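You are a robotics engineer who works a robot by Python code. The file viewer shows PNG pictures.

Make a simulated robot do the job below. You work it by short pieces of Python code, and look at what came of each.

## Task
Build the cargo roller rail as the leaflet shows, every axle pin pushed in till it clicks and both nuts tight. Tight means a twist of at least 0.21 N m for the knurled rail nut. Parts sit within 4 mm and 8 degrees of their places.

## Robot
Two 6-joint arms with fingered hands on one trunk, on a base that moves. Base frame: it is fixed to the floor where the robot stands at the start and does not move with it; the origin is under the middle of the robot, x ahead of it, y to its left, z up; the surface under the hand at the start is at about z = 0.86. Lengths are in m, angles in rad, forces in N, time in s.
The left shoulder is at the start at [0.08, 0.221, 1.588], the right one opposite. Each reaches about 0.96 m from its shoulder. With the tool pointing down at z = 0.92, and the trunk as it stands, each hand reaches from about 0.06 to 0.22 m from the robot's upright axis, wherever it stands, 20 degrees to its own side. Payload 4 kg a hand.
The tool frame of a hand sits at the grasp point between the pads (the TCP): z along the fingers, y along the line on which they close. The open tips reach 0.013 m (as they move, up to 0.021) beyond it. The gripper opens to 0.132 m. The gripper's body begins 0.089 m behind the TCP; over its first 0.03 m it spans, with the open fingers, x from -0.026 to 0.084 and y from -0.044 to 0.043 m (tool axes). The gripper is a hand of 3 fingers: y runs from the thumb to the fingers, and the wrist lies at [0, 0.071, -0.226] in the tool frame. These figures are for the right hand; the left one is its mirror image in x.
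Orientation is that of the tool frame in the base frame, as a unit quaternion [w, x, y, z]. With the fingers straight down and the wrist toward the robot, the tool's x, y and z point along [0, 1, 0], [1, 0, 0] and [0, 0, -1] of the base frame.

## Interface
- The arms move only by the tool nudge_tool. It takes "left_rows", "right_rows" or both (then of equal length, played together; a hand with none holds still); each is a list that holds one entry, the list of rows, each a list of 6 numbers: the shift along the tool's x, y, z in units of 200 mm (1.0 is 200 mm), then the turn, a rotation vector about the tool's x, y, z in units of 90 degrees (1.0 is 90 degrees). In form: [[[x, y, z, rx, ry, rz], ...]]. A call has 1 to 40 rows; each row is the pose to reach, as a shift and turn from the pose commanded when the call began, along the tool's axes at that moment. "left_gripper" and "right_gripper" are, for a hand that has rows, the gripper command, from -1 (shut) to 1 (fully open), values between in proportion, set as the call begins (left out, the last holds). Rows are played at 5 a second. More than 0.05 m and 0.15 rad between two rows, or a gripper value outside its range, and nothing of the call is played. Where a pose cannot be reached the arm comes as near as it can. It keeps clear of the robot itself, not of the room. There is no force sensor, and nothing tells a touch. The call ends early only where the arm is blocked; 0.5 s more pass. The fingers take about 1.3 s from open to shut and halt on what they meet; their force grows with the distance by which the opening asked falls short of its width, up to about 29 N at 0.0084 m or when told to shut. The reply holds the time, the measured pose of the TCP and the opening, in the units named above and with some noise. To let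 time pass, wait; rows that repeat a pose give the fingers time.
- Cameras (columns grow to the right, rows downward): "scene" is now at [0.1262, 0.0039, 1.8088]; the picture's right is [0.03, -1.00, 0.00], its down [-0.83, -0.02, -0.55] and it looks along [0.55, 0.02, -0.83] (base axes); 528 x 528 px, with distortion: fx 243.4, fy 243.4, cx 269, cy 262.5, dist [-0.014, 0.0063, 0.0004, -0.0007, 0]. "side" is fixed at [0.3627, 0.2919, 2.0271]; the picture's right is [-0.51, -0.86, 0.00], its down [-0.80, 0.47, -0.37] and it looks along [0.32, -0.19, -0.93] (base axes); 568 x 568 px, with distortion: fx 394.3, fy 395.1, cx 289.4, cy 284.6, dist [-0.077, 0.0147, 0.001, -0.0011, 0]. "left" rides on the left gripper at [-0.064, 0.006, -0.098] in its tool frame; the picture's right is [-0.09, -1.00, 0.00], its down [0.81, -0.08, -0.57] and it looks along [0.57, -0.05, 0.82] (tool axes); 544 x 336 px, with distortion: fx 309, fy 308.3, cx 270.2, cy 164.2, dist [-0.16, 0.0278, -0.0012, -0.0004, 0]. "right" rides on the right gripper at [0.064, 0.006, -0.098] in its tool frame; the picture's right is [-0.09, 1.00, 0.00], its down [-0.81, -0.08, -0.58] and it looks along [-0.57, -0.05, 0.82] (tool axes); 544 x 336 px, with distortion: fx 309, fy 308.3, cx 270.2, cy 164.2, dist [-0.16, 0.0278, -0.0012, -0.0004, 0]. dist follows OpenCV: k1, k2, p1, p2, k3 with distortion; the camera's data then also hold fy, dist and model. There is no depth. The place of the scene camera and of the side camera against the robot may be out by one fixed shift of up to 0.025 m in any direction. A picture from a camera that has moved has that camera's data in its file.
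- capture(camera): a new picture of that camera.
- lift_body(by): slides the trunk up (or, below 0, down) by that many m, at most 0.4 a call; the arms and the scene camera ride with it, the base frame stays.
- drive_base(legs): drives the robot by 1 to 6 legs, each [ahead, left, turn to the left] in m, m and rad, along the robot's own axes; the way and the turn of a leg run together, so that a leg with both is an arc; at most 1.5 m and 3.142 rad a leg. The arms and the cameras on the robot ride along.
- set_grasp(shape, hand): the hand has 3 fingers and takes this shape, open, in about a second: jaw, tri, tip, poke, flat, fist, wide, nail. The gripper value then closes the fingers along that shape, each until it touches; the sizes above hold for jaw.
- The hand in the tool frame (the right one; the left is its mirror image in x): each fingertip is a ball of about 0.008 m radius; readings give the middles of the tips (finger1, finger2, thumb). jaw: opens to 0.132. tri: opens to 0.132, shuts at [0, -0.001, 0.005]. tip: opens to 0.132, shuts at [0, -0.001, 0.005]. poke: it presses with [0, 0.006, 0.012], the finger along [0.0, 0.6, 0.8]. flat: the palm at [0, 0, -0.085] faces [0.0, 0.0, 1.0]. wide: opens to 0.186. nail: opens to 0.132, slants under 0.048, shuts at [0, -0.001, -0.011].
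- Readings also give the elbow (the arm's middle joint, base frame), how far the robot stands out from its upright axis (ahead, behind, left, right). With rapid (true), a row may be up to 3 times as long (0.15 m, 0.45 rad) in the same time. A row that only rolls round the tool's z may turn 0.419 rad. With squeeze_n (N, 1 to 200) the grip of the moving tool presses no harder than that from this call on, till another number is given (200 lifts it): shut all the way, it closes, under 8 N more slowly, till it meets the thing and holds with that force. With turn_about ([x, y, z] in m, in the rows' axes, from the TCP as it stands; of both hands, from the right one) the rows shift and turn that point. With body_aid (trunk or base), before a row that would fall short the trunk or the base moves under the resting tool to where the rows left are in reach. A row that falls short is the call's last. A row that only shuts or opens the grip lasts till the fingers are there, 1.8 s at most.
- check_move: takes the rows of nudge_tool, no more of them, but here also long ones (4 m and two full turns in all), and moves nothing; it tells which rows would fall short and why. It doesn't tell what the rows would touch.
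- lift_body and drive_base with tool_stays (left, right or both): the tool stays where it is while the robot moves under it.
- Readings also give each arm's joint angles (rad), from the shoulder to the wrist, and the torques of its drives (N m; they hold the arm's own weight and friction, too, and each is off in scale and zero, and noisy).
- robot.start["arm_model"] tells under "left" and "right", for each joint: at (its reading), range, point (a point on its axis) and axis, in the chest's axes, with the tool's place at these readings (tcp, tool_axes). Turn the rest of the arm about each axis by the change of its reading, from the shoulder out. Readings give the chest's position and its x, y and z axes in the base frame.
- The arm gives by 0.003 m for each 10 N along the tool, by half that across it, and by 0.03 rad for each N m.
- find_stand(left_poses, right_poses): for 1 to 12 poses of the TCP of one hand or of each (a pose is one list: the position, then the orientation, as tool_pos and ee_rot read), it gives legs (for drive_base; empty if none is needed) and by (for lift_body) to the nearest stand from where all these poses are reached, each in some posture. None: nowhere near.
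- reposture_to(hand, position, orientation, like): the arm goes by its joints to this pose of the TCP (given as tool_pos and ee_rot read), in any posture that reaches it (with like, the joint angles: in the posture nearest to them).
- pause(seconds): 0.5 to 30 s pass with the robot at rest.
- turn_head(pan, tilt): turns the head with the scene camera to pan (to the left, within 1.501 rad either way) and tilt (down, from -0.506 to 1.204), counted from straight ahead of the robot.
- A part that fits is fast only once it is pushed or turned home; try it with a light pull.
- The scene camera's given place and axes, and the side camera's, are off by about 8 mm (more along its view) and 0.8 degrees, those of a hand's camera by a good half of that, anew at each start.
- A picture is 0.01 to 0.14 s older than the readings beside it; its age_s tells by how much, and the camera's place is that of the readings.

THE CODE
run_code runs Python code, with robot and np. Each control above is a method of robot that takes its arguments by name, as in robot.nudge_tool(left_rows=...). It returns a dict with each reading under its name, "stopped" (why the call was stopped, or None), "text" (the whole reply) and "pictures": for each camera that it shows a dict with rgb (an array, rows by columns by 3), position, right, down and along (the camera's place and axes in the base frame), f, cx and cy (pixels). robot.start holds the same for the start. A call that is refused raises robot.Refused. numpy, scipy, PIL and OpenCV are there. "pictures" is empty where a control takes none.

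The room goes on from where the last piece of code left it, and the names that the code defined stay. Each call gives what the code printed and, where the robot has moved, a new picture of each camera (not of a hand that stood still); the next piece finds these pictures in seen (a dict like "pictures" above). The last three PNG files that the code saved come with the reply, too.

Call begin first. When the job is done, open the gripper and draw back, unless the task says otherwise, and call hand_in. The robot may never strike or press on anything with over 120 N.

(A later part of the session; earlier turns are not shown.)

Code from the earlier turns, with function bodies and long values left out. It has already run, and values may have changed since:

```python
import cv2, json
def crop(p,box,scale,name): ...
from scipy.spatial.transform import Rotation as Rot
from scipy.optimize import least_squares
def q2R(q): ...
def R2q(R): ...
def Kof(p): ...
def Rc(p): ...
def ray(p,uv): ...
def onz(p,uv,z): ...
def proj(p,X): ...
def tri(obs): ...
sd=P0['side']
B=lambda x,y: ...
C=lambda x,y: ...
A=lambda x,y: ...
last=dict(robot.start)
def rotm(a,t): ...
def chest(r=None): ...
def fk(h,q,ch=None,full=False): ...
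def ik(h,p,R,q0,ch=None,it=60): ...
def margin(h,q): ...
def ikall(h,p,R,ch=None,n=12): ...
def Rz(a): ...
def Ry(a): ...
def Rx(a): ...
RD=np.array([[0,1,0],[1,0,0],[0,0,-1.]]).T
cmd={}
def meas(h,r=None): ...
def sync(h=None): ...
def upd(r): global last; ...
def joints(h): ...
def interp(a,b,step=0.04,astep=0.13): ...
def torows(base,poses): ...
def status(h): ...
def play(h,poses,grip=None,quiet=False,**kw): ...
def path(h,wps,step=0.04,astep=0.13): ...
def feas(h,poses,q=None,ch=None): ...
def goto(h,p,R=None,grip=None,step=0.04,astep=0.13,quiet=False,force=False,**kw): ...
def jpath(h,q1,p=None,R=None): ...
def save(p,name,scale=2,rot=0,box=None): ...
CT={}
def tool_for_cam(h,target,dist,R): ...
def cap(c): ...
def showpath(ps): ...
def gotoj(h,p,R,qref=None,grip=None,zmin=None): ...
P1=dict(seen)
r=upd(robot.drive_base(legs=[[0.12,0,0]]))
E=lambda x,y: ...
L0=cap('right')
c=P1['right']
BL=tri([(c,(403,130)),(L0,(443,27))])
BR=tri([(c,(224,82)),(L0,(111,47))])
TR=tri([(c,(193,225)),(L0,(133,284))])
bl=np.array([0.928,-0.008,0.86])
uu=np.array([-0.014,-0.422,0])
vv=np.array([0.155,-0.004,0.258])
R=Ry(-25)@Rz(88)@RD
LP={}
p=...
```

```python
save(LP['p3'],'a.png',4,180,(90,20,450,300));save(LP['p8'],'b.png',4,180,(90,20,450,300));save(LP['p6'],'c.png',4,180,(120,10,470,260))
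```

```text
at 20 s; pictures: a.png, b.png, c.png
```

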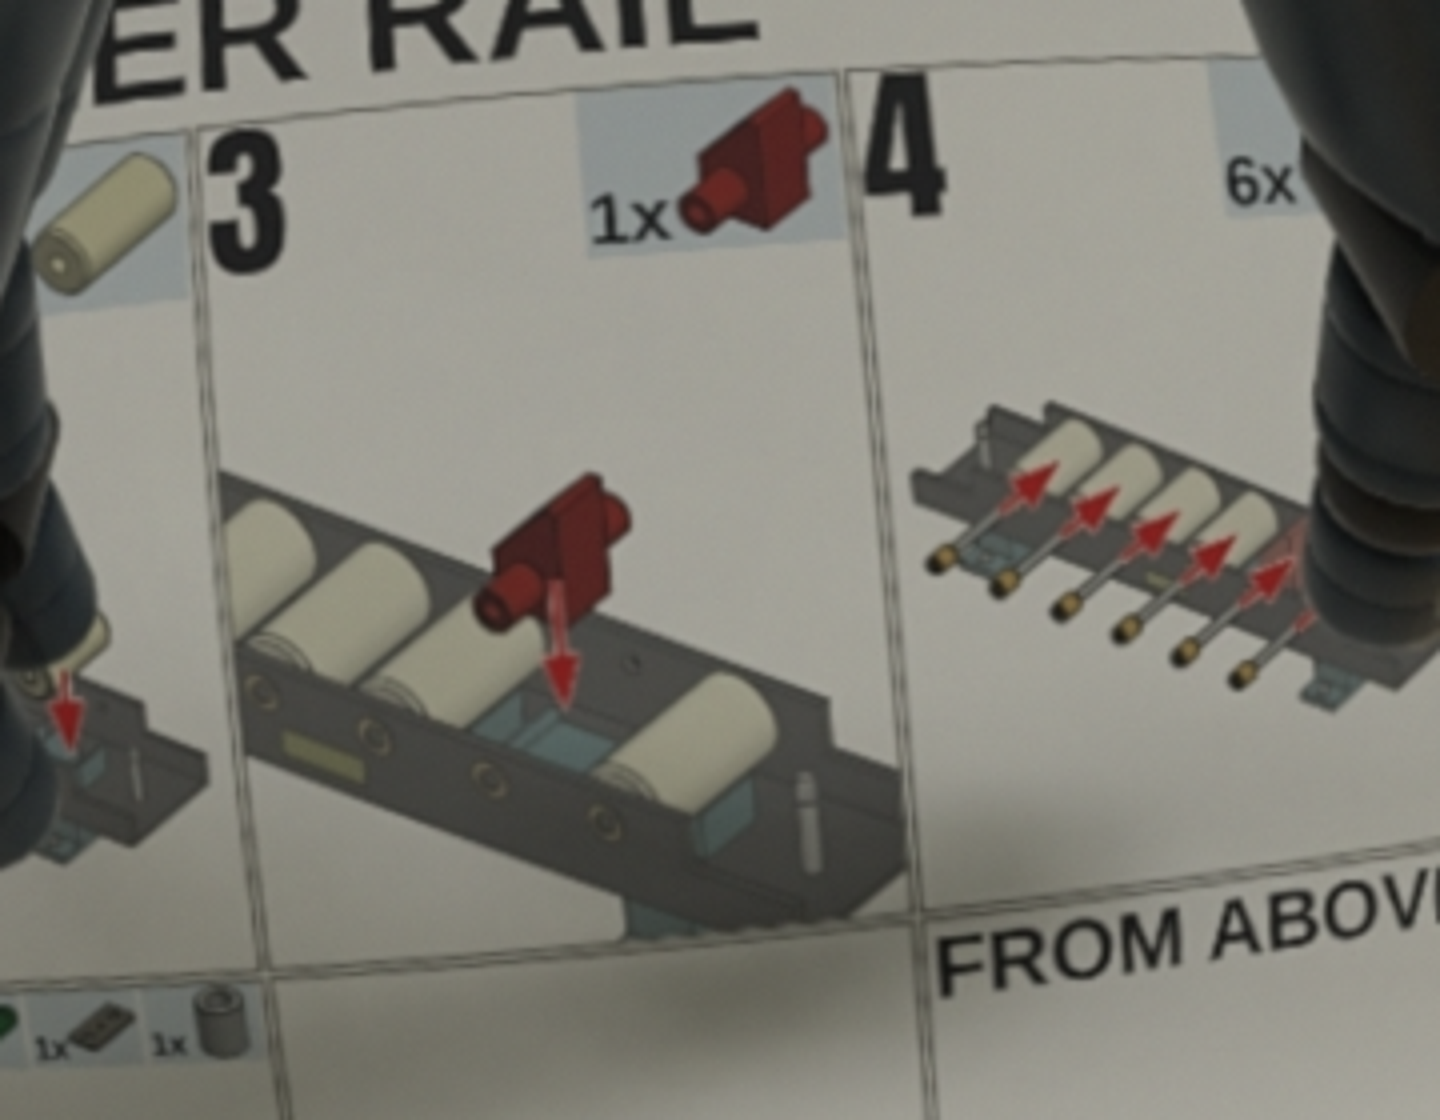

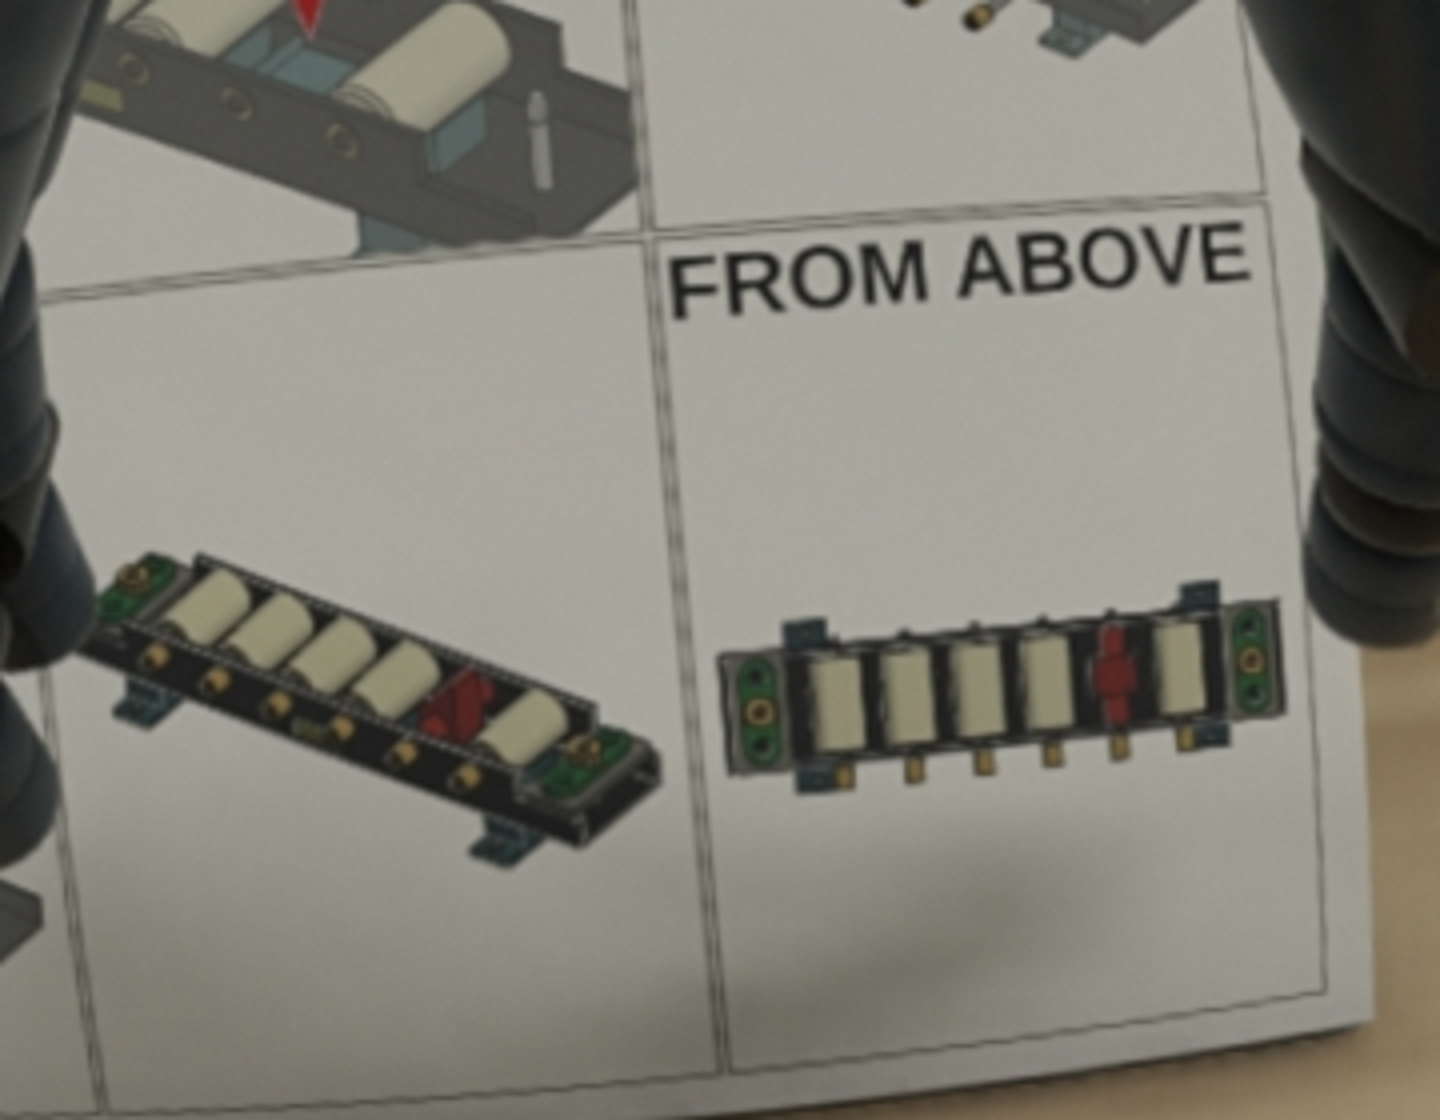

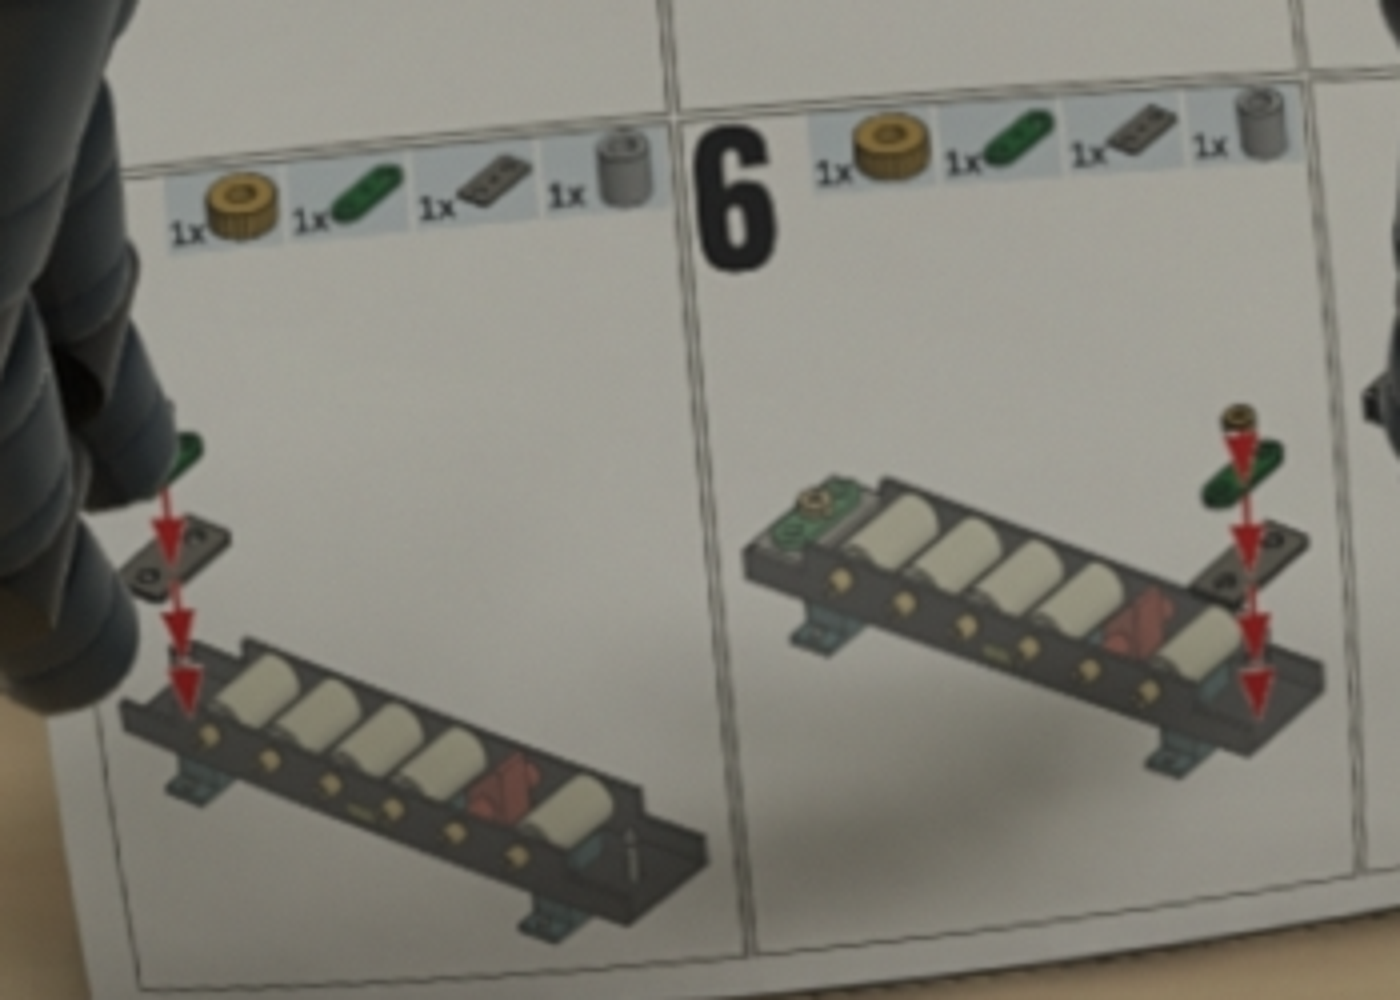

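```python
cs=[cap('right') for i in range(8)]
print(np.array([c['position'] for c in cs]));print(np.array([c['along'] for c in cs]))
r=robot.capture(camera='right');print(r['text'],r['taken'])
ps=[]
for i in range(6):
    r=upd(robot.pause(seconds=0.5));ps.append(np.r_[r['right_tool_pos'],r['right_ee_rot'],r['right_joint angles'],r['chest position']])
print(np.array(ps));print(cmd['right'][0],R2q(cmd['right'][1]))
print(cmd['right'][0]+cmd['right'][1]@np.array([0.064,0.006,-0.098]))
print(np.std([c['rgb'].astype(float) for c in cs],axis=0).mean())
```

```text
[[ 0.8113 -0.1231  1.0387]
 [ 0.8113 -0.1231  1.0387]
 [ 0.8113 -0.1231  1.0387]
 [ 0.8113 -0.1231  1.0387]
 [ 0.8113 -0.1231  1.0387]
 [ 0.8113 -0.1231  1.0387]
 [ 0.8113 -0.1231  1.0387]
 [ 0.8113 -0.1231  1.0387]]
[[ 0.8619 -0.071  -0.5021]
 [ 0.8619 -0.071  -0.5021]
 [ 0.8619 -0.071  -0.5021]
 [ 0.8619 -0.071  -0.5021]
 [ 0.8619 -0.071  -0.5021]
 [ 0.8619 -0.071  -0.5021]
 [ 0.8619 -0.071  -0.5021]
 [ 0.8619 -0.071  -0.5021]]
taken 
[[ 0.9088 -0.1323  0.976   0.214   0.016   0.977   0.003  -0.258   0.822   0.      0.639  -0.796  -1.358  -0.988   0.1224  0.0012  1.4871]
 [ 0.9088 -0.1323  0.976   0.214   0.016   0.977   0.003  -0.258   0.822   0.      0.639  -0.796  -1.358  -0.988   0.1224  0.0011  1.4871]
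 [ 0.9088 -0.1323  0.976   0.214   0.016   0.977   0.003  -0.258   0.822   0.      0.639  -0.796  -1.358  -0.988   0.1224  0.0011  1.4871]
 [ 0.9088 -0.1323  0.976   0.214   0.016   0.977   0.003  -0.258   0.822   0.      0.639  -0.796  -1.358  -0.988   0.1224  0.0011  1.4871]
 [ 0.9088 -0.1323  0.976   0.214   0.016   0.977   0.003  -0.258   0.822   0.      0.639  -0.796  -1.358  -0.988   0.1224  0.0011  1.4871]
 [ 0.9088 -0.1323  0.976   0.214   0.016   0.977   0.003  -0.258   0.822   0.      0.639  -0.796  -1.358  -0.988   0.1224  0.0011  1.4871]]
[ 0.9085 -0.1316  0.9765] [0.21640664913655128, 0.017038714719354146, 0.9761473125092531, 0.003777392111576514]
[ 0.8093 -0.1234  1.0384]
2.4559164998347853
at 23 s; pictures: scene, side
```

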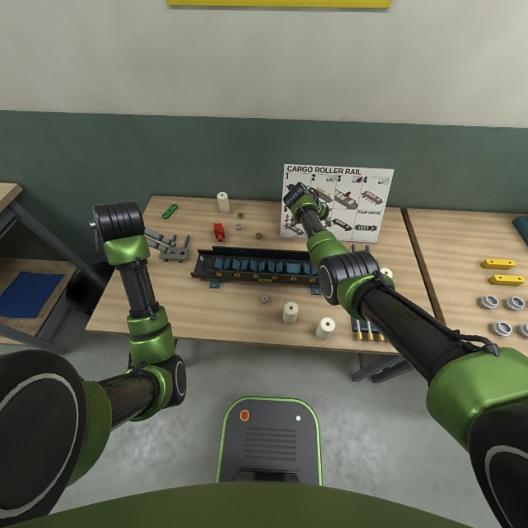

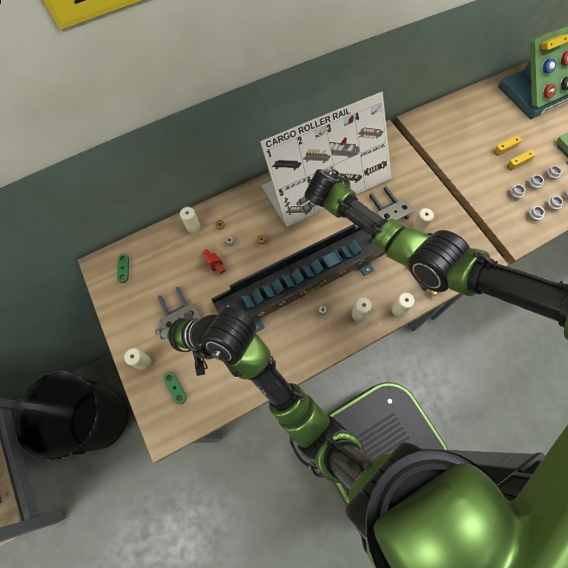

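```python
SN=[]
def snap(h,n=2,tag=''):
    cs=[cap(h) for i in range(n)]
    c=dict(cs[-1]);c['rgb']=np.mean([x['rgb'] for x in cs],axis=0).round().astype(np.uint8)
    c.update(h=h,cmd=cmd[h],meas=meas(h),q=joints(h),chest=chest(),tag=tag,w=last[h+'_grip_width'],tips=np.array(last[h+'_fingertips']),i=len(SN))
    SN.append(c);return c
def look(h,target,dist,R,tag='',j=False,zmin=1.0):
    p=tool_for_cam(h,target,dist,R)
    if p[2]<zmin: raise Exception('low %s'%p)
    if j: gotoj(h,p,R,zmin=zmin)
    else: goto(h,p,R)
    upd(robot.pause(seconds=0.5))
    return snap(h,tag=tag)
goto('right',[0.85,-0.2,1.08],Ry(-25)@Rz(90)@RD)
tg=np.array([0.97,-0.22,0.94])
plan=[]
for az,tilt,roll,d in [(0,25,90,.30),(0,25,125,.30),(25,25,90,.30),(25,10,120,.28),(0,8,90,.28),(-25,10,90,.3),(-25,25,120,.3),(-25,35,70,.34),(0,40,55,.34),(20,40,90,.36),(0,35,145,.32)]:
    R=Rz(az)@Ry(-tilt)@Rz(roll)@RD
    p=tool_for_cam('right',tg,d,R)
    s=ikall('right',p,R)
    print(az,tilt,roll,p,[np.round(q,2).tolist() for q in s if q[5]<0])
```

```text
right t=25 pos [ 0.8519 -0.199   1.0784] err mm [ 1.9  1.  -1.6] rot err deg [-0.1  0.  -0.1] w 0.1321 q [-0.17  0.56  0.    1.4  -0.76 -1.64 -1.42]
0 25 90 [ 0.8098 -0.2111  1.0288] [[-0.16, 0.42, 0.0, 1.47, -0.76, -1.58, -1.39]]
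0 25 125 [ 0.8228 -0.2744  1.0348] [[-0.02, 0.33, 0.0, 1.57, -0.64, -1.12, -1.99]]
25 25 90 [ 0.8211 -0.2796  1.0288] [[0.06, 0.38, 0.0, 1.54, -0.45, -1.24, -1.92]]
25 10 120 [ 0.8889 -0.3034  1.0547] [[0.09, 0.67, 0.0, 1.17, -0.29, -1.09, -2.54]]
0 8 90 [ 0.8564 -0.2122  1.0571] [[-0.13, 0.78, 0.0, 1.0, -0.72, -1.7, -1.52]]
-25 10 90 [ 0.8544 -0.1562  1.0672] [[-0.23, 0.93, 0.0, 0.73, -0.68, -1.94, -1.01]]
-25 25 120 [ 0.8135 -0.1979  1.033 ] [[-0.25, 0.47, 0.0, 1.36, -0.96, -1.6, -1.41]]
-25 35 70 [ 0.8111 -0.085   1.02  ] [[-0.43, 0.63, 0.0, 1.09, -0.7, -1.98, -0.36]]
0 40 55 [ 0.7768 -0.1359  1.0139] [[-0.3, 0.31, 0.0, 1.58, -0.62, -1.79, -0.63]]
20 40 90 [ 0.7444 -0.289   0.9998] [[0.12, 0.03, 0.0, 1.82, -0.42, -1.0, -1.72]]
0 35 145 [ 0.8129 -0.3118  1.0308] [[0.11, 0.17, 0.0, 1.67, -0.45, -0.67, -2.33]]
at 25 s; pictures: scene, right, side
```

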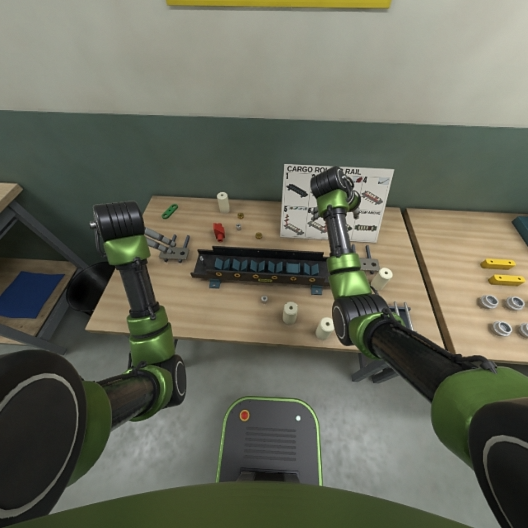

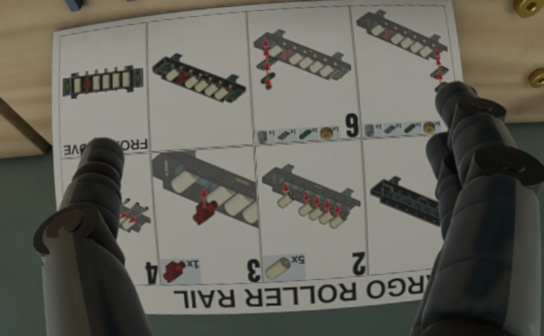

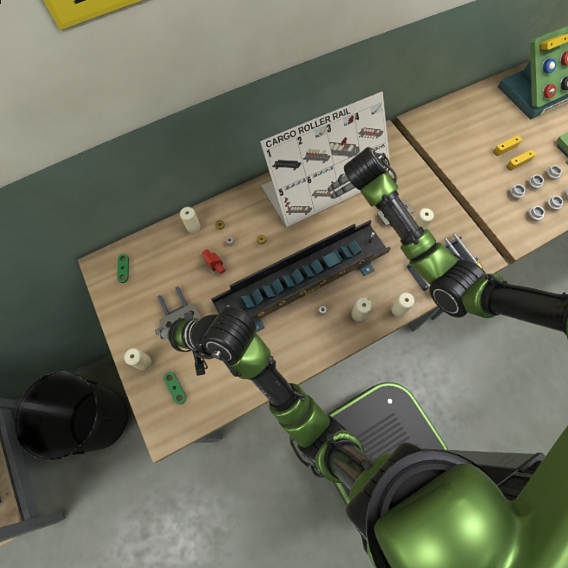

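```python
def hpts(h,p,R,w=0.132):
    sx=1 if h=='right' else -1
    L=np.array([[0.012,w/2+.008,0.005,.009],[-0.012,w/2+.008,0.005,.009],[0,-w/2-.009,0.004,.009],[0,w/2+.005,-0.04,.02],[0,-w/2-.005,-0.04,.015],[0.064*sx,0.006,-0.105,.024],[0,0,-0.12,.045],[0,0.035,-0.17,.05],[0,0.071,-0.226,.06]])
    return p+L[:,:3]@R.T,L[:,3]
ln=np.cross(uu,vv);ln/=np.linalg.norm(ln);ln*=-np.sign(ln[0])
def clear(h,ps,w=0.132):
    z=9;d=9
    for p,R in ps:
        X,r=hpts(h,p,R,w);z=min(z,(X[:,2]-r).min())
        m=(X[:,1]<0.04)&(X[:,1]>-0.48)&(X[:,2]<1.16+r)
        if m.any(): d=min(d,((X-bl)@ln-r)[m].min())
    return round(z,3),round(d,3)
tg=bl+0.5*uu+0.48*vv
cal=[]
for az,tilt,roll,d in [(0,25,90,.30),(0,25,125,.26),(0,35,145,.30),(25,25,90,.28),(25,10,120,.28),(10,8,90,.24),(-25,25,120,.28),(-20,35,75,.32),(0,40,55,.30),(20,42,90,.32),(35,30,60,.30),(0,25,90,.22)]:
    R=Rz(az)@Ry(-tilt)@Rz(roll)@RD
    p=tool_for_cam('right',tg,d,R)
    ps=path('right',[(p,R)]);c=clear('right',ps);f=feas('right',ps)
    if c[0]<0.975 or c[1]<0.04 or f[0]>0.001: print('skip',az,tilt,roll,c,f);continue
    cal.append(look('right',tg,d,R,'leaf',zmin=0.98))
def sheet(cs,name,cols=3,rot=False,scale=1):
    ims=[np.rot90(c['rgb'],2) if rot else c['rgb'] for c in cs]
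    while len(ims)%cols: ims.append(np.zeros_like(ims[0]))
    save(np.vstack([np.hstack(ims[i:i+cols]) for i in range(0,len(ims),cols)]),name,scale)
sheet(cal,'a.png',3,True)
```

```text
right t=26 pos [ 0.8371 -0.21    1.0725] err mm [ 1.9  2.  -0.1] rot err deg [-0.2 -0.1 -0.2] w 0.1321 q [-0.16  0.52  0.    1.46 -0.76 -1.64 -1.44]
right t=28 pos [ 0.8834 -0.2641  1.0594] err mm [ 3.1 -0.1  1.9] rot err deg [-0.2  0.3 -0.2] w 0.1321 q [-0.04  0.5   0.    1.38 -0.66 -1.12 -1.96]
right t=30 pos [ 0.8556 -0.3033  1.0662] err mm [1.7 0.7 0.6] rot err deg [0.  0.1 0.1] w 0.1321 q [ 0.08  0.3   0.    1.62 -0.44 -0.74 -2.34]
right t=32 pos [ 0.8638 -0.2733  1.0629] err mm [1.2 0.9 0.2] rot err deg [ 0.   0.2 -0.3] w 0.1321 q [ 0.05  0.51  0.    1.44 -0.45 -1.28 -1.91]
right t=34 pos [ 0.9189 -0.3041  1.0991] err mm [4.6 0.2 0.6] rot err deg [-0.2  0.3 -0.3] w 0.1321 q [ 0.09  0.78  0.    1.11 -0.29 -1.14 -2.55]
right t=37 pos [ 0.912  -0.2293  1.0716] err mm [ 2.6  1.2 -0.2] rot err deg [-0.4 -0.1  0.2] w 0.1321 q [-0.09  0.94  0.    0.74 -0.69 -1.49 -1.62]
right t=39 pos [ 0.8589 -0.1999  1.0665] err mm [3.1 1.5 0.1] rot err deg [-0.2  0.2 -0.1] w 0.1321 q [-0.23  0.6   0.    1.24 -0.96 -1.59 -1.44]
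right t=42 pos [ 0.8382 -0.1169  1.0536] err mm [ 4.1  2.1 -0.5] rot err deg [ 0.   0.3 -0.1] w 0.1321 q [-0.36  0.62  0.    1.19 -0.79 -1.92 -0.64]
right t=44 pos [ 0.8406 -0.1516  1.0441] err mm [4.  0.3 0.1] rot err deg [-0.4  0.3  0.1] w 0.1321 q [-0.24  0.48  0.    1.41 -0.61 -1.76 -0.68]
right t=47 pos [ 0.8097 -0.2779  1.0271] err mm [4.3 1.5 0.7] rot err deg [-0.   0.1 -0.1] w 0.1321 q [ 0.09  0.19  0.    1.7  -0.44 -1.02 -1.67]
right t=48 pos [ 0.8404 -0.2567  1.0683] err mm [3.9 0.4 0.5] rot err deg [-0.1  0.2 -0. ] w 0.1321 q [ 0.05  0.49  0.    1.5  -0.38 -1.52 -1.63]
right t=50 pos [ 0.9058 -0.2153  1.0317] err mm [ 1.4  1.2 -1. ] rot err deg [ 0.2  0.2 -0.1] w 0.1321 q [-0.13  0.7   0.    1.01 -0.75 -1.43 -1.28]
at 51 s; pictures: scene, right, side, a.png
```

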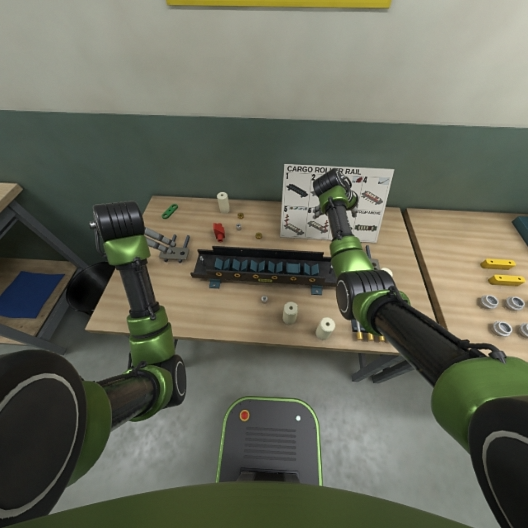

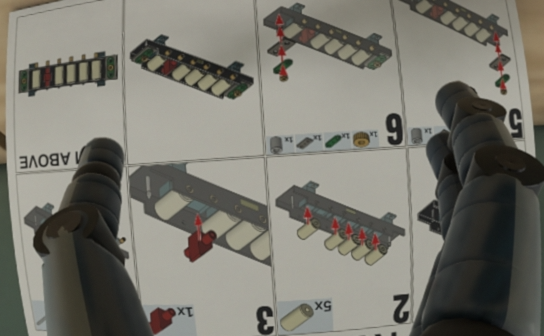

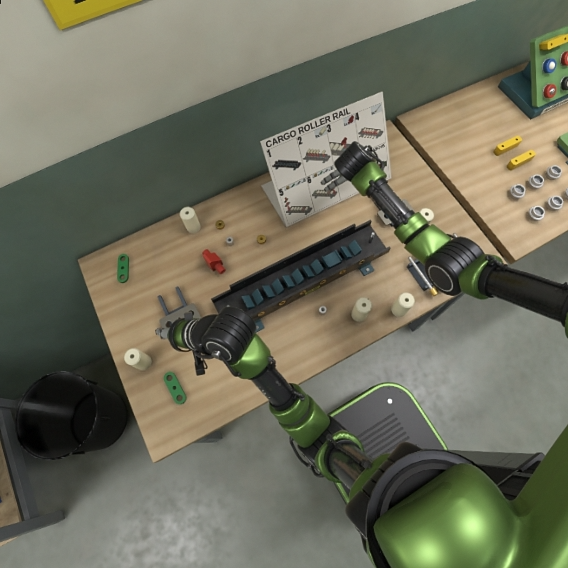

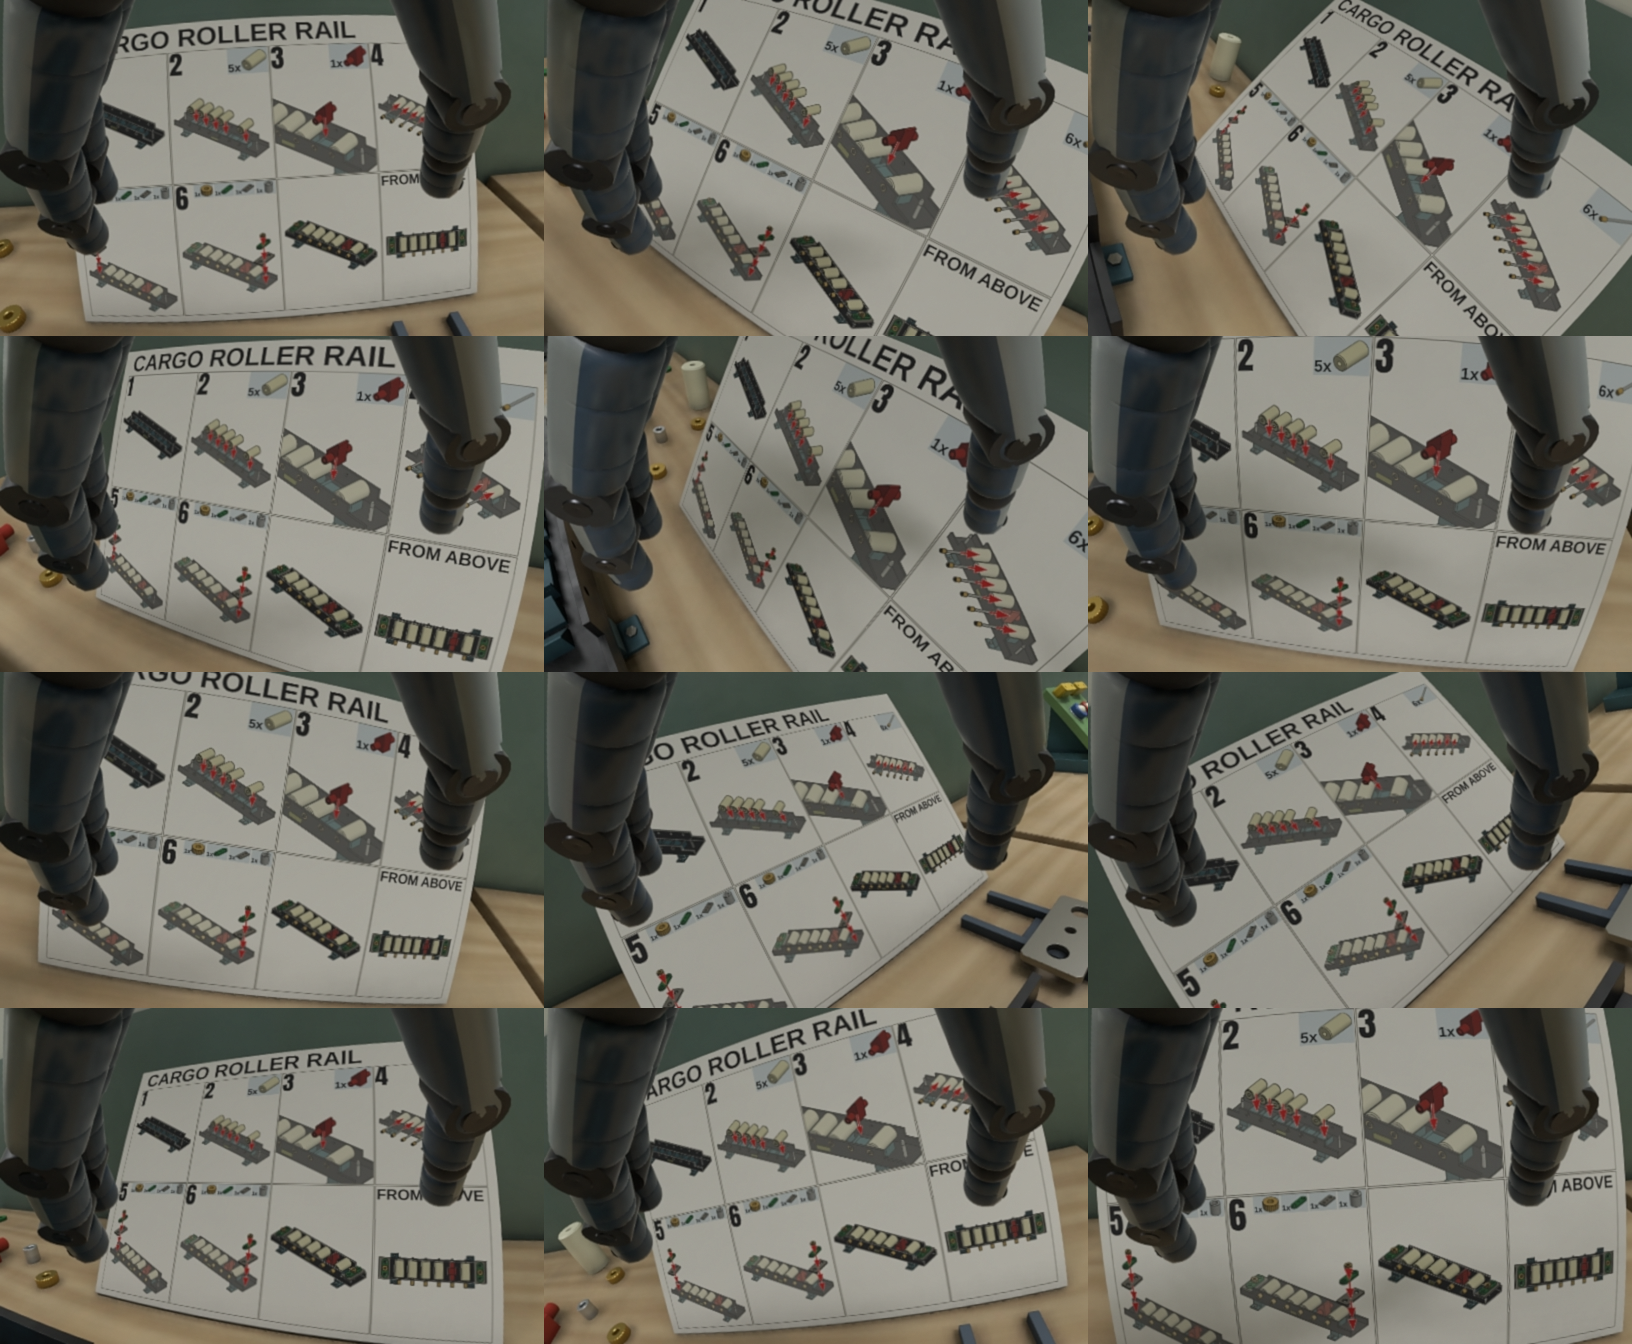

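```python
def fmask(h):
    m=np.full((336,544),255,np.uint8)
    a=np.array([[76,130],[130,130],[130,230],[165,336],[30,336],[26,210],[60,190]]);b=np.array([[428,76],[485,76],[544,130],[544,336],[405,336],[428,240],[420,130]])
    if h=='left': a=a*[-1,1]+[544,0];b=b*[-1,1]+[544,0]
    cv2.fillPoly(m,[a.astype(np.int32),b.astype(np.int32)],0);m[:4]=0;m[-4:]=0;m[:,:4]=0;m[:,-4:]=0
    return m
eu=uu/np.linalg.norm(uu);ev=np.cross(ln,eu);ev*=np.sign(ev[2])
S=0.0007
gu,gv=np.meshgrid(np.arange(640)*S-0.01,np.arange(460)*S-0.01)
G=bl+gu[...,None]*eu+gv[...,None]*ev
def rect(c):
    uv=proj(c,G.reshape(-1,3)).reshape(460,640,2).astype(np.float32)
    g=cv2.cvtColor(c['rgb'],cv2.COLOR_RGB2GRAY)
    return cv2.remap(g,uv[...,0],uv[...,1],cv2.INTER_CUBIC),cv2.remap(fmask(c['h']),uv[...,0],uv[...,1],cv2.INTER_NEAREST),uv
def tracks(cal,refs):
    rs=[rect(c) for c in cal];T=[];W=13;Sx=22
    for ri in refs:
        g0,m0,uv0=rs[ri]
        mm=cv2.erode(m0,np.ones((2*W+3,2*W+3),np.uint8));mm[:45]=0;mm[-45:]=0;mm[:,:45]=0;mm[:,-45:]=0
        for x,y in cv2.goodFeaturesToTrack(g0,70,0.05,14,mask=mm,blockSize=9).reshape(-1,2).astype(int):
            t=g0[y-W:y+W+1,x-W:x+W+1];tr={}
            for i,(g,m,uv) in enumerate(rs):
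                r=cv2.matchTemplate(g[y-W-Sx:y+W+Sx+1,x-W-Sx:x+W+Sx+1],t,cv2.TM_CCOEFF_NORMED)
                _,v,_,(a,b)=cv2.minMaxLoc(r)
                if v<0.88 or min(a,b)<1 or max(a,b)>2*Sx-1: continue
                X=x+a-Sx;Y=y+b-Sx
                if m[Y-W:Y+W+1,X-W:X+W+1].min()==0: continue
                dx=0.5*(r[b,a-1]-r[b,a+1])/(r[b,a-1]-2*v+r[b,a+1]);dy=0.5*(r[b-1,a]-r[b+1,a])/(r[b-1,a]-2*v+r[b+1,a])
                tr[i]=proj(cal[i],bl+((X+dx)*S-0.01)*eu+((Y+dy)*S-0.01)*ev)[0]
            if len(tr)>=4: T.append((np.array([x*S-0.01,y*S-0.01]),tr))
    return T
def pj(c,Xc):
    x=Xc[...,0]/Xc[...,2];y=Xc[...,1]/Xc[...,2];r2=x*x+y*y;k1,k2,p1,p2,_=c['dist'];f=1+k1*r2+k2*r2*r2
    return np.stack([c['f']*(x*f+2*p1*x*y+p2*(r2+2*x*x))+c['cx'],c['fy']*(y*f+p1*(r2+2*y*y)+2*p2*x*y)+c['cy']],-1)
def rv(v): return Rot.from_rotvec(v).as_matrix()
from scipy.sparse import lil_matrix
def ba(cal,T):
    n=len(cal);ti=np.array([k for k,t in enumerate(T) for i in t[1]]);ci=np.array([i for t in T for i in t[1]]);ob=np.array([t[1][i] for t in T for i in t[1]])
    p0=np.array([c['position'] for c in cal]);R0=np.array([Rc(c) for c in cal]);U0=np.array([t[0] for t in T])
    def res(x):
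        d=x[:6*n].reshape(n,6);U=U0+x[6*n:].reshape(-1,2);X=bl+U[:,:1]*eu+U[:,1:]*ev
        R=rv(d[:,3:])@R0;p=p0+d[:,:3]
        return np.r_[(pj(cal[0],np.einsum('ni,nij->nj',X[ti]-p[ci],R[ci]))-ob).ravel(),d.ravel()*3]
    x=least_squares(res,np.zeros(6*n+2*len(T)),loss='soft_l1',f_scale=0.3,x_scale=0.003,max_nfev=30).x
    e=res(x)[:-6*n];print('px',np.median(np.abs(e)),np.percentile(np.abs(e),95),len(e))
    d=x[:6*n].reshape(n,6);return p0+d[:,:3],rv(d[:,3:])@R0
T=tracks(cal,[0,3,9]);print(len(T),np.bincount([i for t in T for i in t[1]]))
vp,vR=ba(cal,T)
def handeye(h,vp,vR,tp,tR,sp=0.001,sr=0.003):
    c0=vp.mean(0)
    def res(x):
        Rw=rv(x[3:6]);p=c0+(1+x[12])*(vp-c0)@Rw.T+x[:3];R=Rw@vR
        Rx_=rv(x[9:12])@CT[h][1];tx=CT[h][0]+x[6:9]
        Rt=R@Rx_.T;pt=p-Rt@tx
        return np.c_[(pt-tp)/sp,Rot.from_matrix(Rt@tR.transpose(0,2,1)).as_rotvec()/sr].ravel()
    o=least_squares(res,np.zeros(13));e=o.fun.reshape(-1,6)
    sd_=np.sqrt(np.diag(np.linalg.inv(o.jac.T@o.jac)))
    print(' t',CT[h][0]+o.x[6:9],'+-',sd_[6:9],'r deg',np.degrees(o.x[9:12]),'scale',o.x[12],'res mm',e[:,:3].std(0)*sp*1000,'deg',np.degrees(e[:,3:].std(0)*sr))
    return CT[h][0]+o.x[6:9],rv(o.x[9:12])@CT[h][1]
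for nm,f in {'cmd':lambda c:c['cmd'],'meas':lambda c:c['meas'],'fk':lambda c:fk('right',c['q'],c['chest']),'cam':lambda c:(c['position']-Rc(c)@CT['right'][1].T@CT['right'][0],Rc(c)@CT['right'][1].T)}.items():
    print(nm);handeye('right',vp,vR,np.array([f(c)[0] for c in cal]),np.array([f(c)[1] for c in cal]))
print(np.array([c['meas'][1].T@(c['position']-c['meas'][0]) for c in cal]))
```

```text
207 [199 130 142 184 141 151 182 181 153 201 191 156]
px 0.03180902774079186 0.418373508477951 4022
cmd
 t [ 0.0643  0.0061 -0.1021] +- [0.0018 0.0009 0.0033] r deg [-0.1822  0.0121  0.4754] scale -0.010795476578801113 res mm [0.555  0.6592 0.5983] deg [0.1556 0.1165 0.1424]
meas
 t [ 0.0616  0.0049 -0.0997] +- [0.0018 0.0009 0.0033] r deg [-0.1262  0.0775  0.3043] scale -0.021426210647907718 res mm [0.6491 0.5673 0.7061] deg [0.056  0.0777 0.1089]
fk
 t [ 0.0628  0.0053 -0.1033] +- [0.0018 0.0009 0.0033] r deg [-0.2084  0.1261  0.3132] scale -0.010080850398873192 res mm [0.6907 0.5538 0.8054] deg [0.0369 0.0644 0.0895]
cam
 t [ 0.0634  0.007  -0.1034] +- [0.0018 0.0009 0.0033] r deg [-0.1207  0.051   0.3131] scale -0.007407564579649087 res mm [0.5374 0.4983 0.5851] deg [0.0533 0.0493 0.1075]
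[[ 0.0641  0.0079 -0.0995]
 [ 0.0646  0.0066 -0.0963]
 [ 0.0643  0.0047 -0.0969]
 [ 0.0625  0.005  -0.0956]
 [ 0.0647  0.0066 -0.0982]
 [ 0.0634  0.0062 -0.098 ]
 [ 0.0644  0.0063 -0.097 ]
 [ 0.0636  0.0057 -0.098 ]
 [ 0.0654  0.0059 -0.0984]
 [ 0.0645  0.0057 -0.0978]
 [ 0.0649  0.0074 -0.0965]
 [ 0.063   0.0067 -0.0974]]
at 51 s; pictures: none, as the robot has not moved
```

```python
calR=cal;TR_=T
def trylook(h,tg,d,R,tag='',zc=0.975,j=False):
    p=tool_for_cam(h,tg,d,R)
    if j:
        s=[q for q in ikall(h,p,R) if q[5]<0]
        if not s: print('no ik',p);return None
        ps=jpath(h,min(s,key=lambda q:np.abs(q-joints(h)).sum()),p,R);f=(0,)
    else:
        ps=path(h,[(p,R)]);f=feas(h,ps)
    c=clear(h,ps)
    if c[0]<zc or c[1]<0.03 or f[0]>0.001: print('skip',p,c,f);return None
    play(h,ps);upd(robot.pause(seconds=0.5));return snap(h,tag=tag)
vs=[]
for tg_,d,az,tilt,roll in [((0.72,-0.12,0.91),0.26,0,22,100),((0.72,0.1,0.91),0.28,20,22,100),((0.72,0.0,0.91),0.42,10,20,105),((0.72,-0.05,0.91),0.28,40,10,90)]:
    c=trylook('right',tg_,d,Rz(az)@Ry(-tilt)@Rz(roll)@RD,'rail')
    if c: vs.append(c)
print([c['i'] for c in vs]);sheet(vs,'a.png',2,True,1.5)
```

```text
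skip [ 0.5983 -0.1281  0.9854] (np.float64(0.962), np.float64(0.113)) (np.float64(4.206655438599304e-05), np.float64(0.25535060297608037), array([-0.4934, -0.0705,  0.    ,  1.9833, -0.8553, -1.7518, -1.3505]))
skip [0.593  0.0442 0.9962] (np.float64(0.973), np.float64(0.109)) (np.float64(3.391174620825463e-05), np.float64(0.26736303167929143), array([-0.8166,  0.1035,  0.    ,  1.8188, -0.8506, -1.7398, -1.374 ]))
skip [ 0.4809 -0.0731  1.0817] (np.float64(1.018), np.float64(0.12)) (np.float64(0.007672704332165782), np.float64(0.0), array([-0.8417, -0.1747,  0.    ,  2.3917, -0.9834, -2.0071, -1.5932]))
right t=53 pos [ 0.6283 -0.1177  1.0243] err mm [3.4 1.9 1.2] rot err deg [-0.2  0.2 -0.1] w 0.1321 q [-0.36  0.06  0.    2.02 -0.6  -1.64 -2.02]
[12]
at 53 s; pictures: scene, right, side, a.png
```

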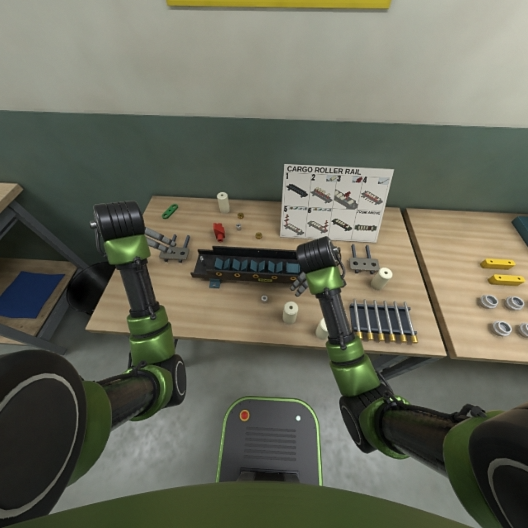

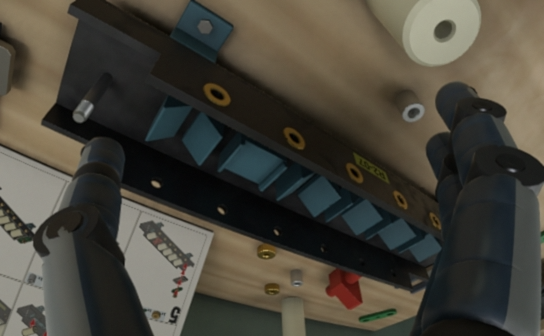

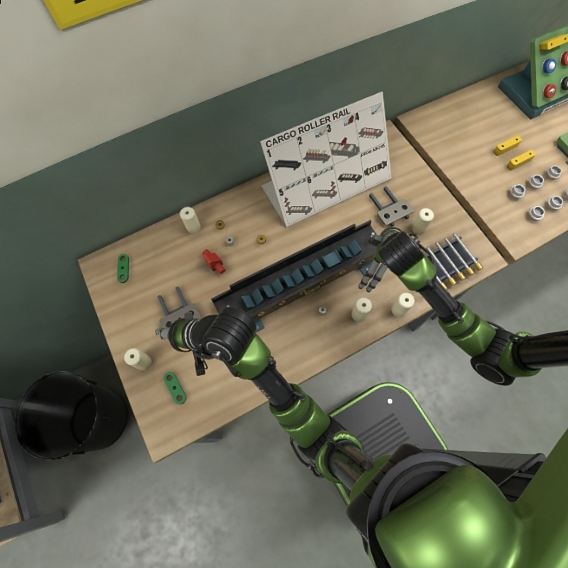

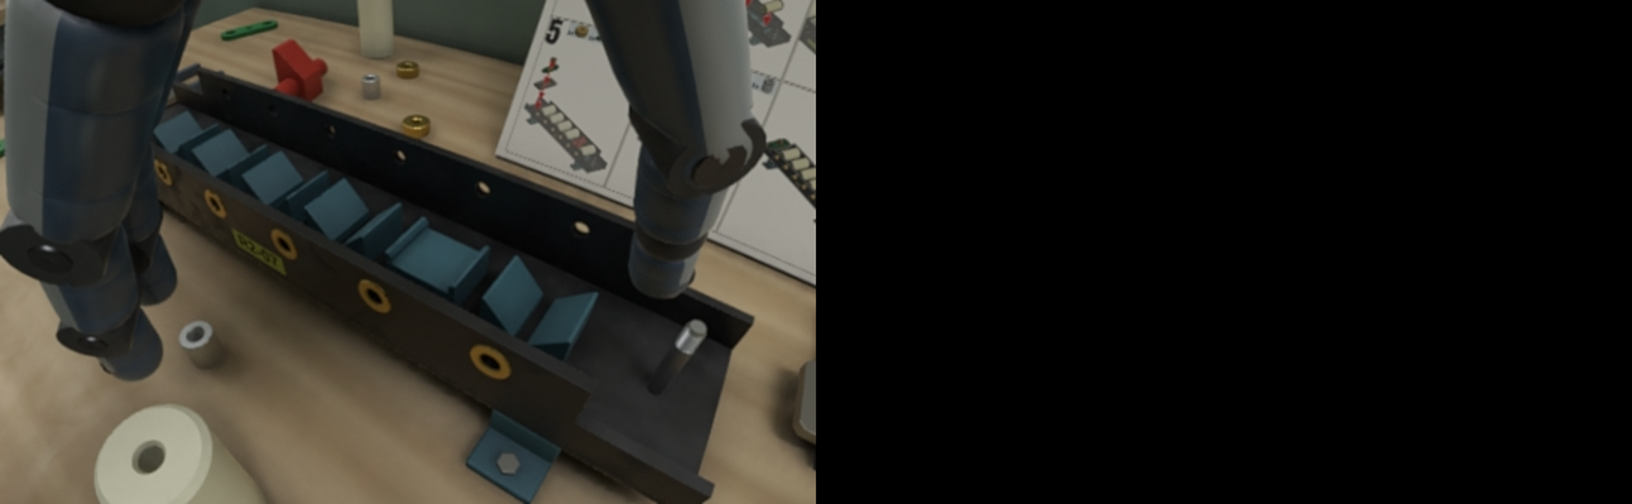

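```python
for tg_,d,az,tilt,roll in [((0.74,-0.13,0.91),0.30,0,18,100),((0.74,0.08,0.91),0.30,15,18,100),((0.76,0.17,0.91),0.27,35,10,95),((0.76,0.0,0.91),0.40,15,20,110),((0.70,-0.33,0.88),0.36,0,12,100)]:
    c=trylook('right',tg_,d,Rz(az)@Ry(-tilt)@Rz(roll)@RD,'rail')
    if c: vs.append(c)
print([c['i'] for c in vs]);sheet(vs,'a.png',2,True,1.5)
```

```text
right t=55 pos [ 0.5957 -0.1372  1.0193] err mm [3.8 2.7 1.6] rot err deg [-0.3  0.2 -0.2] w 0.1321 q [-0.46 -0.03  0.    2.06 -0.85 -1.86 -1.51]
right t=58 pos [0.6051 0.0344 1.0202] err mm [5.6 2.3 2.5] rot err deg [ 0.   0.2 -0.1] w 0.1321 q [-0.78  0.18  0.    1.82 -0.85 -1.87 -1.44]
right t=60 pos [0.6737 0.1085 1.0159] err mm [ 4.1  2.6 -0.1] rot err deg [-0.3  0.1 -0.2] w 0.1321 q [-0.74  0.46  0.    1.43 -0.73 -1.71 -1.64]
right t=62 pos [ 0.5504 -0.1006  1.0722] err mm [ 0.5 -0.1  0.9] rot err deg [-0.1  0.2 -0.1] w 0.1321 q [-0.59 -0.14  0.    2.32 -0.82 -1.74 -1.81]
right t=65 pos [ 0.521  -0.3422  1.0456] err mm [0.9 0.3 2.2] rot err deg [ 0.   0.  -0.1] w 0.1321 q [ 0.19 -0.21  0.    2.35 -0.61 -1.64 -2.06]
[12, 13, 14, 15, 16, 17]
at 65 s; pictures: scene, right, side, a.png
```

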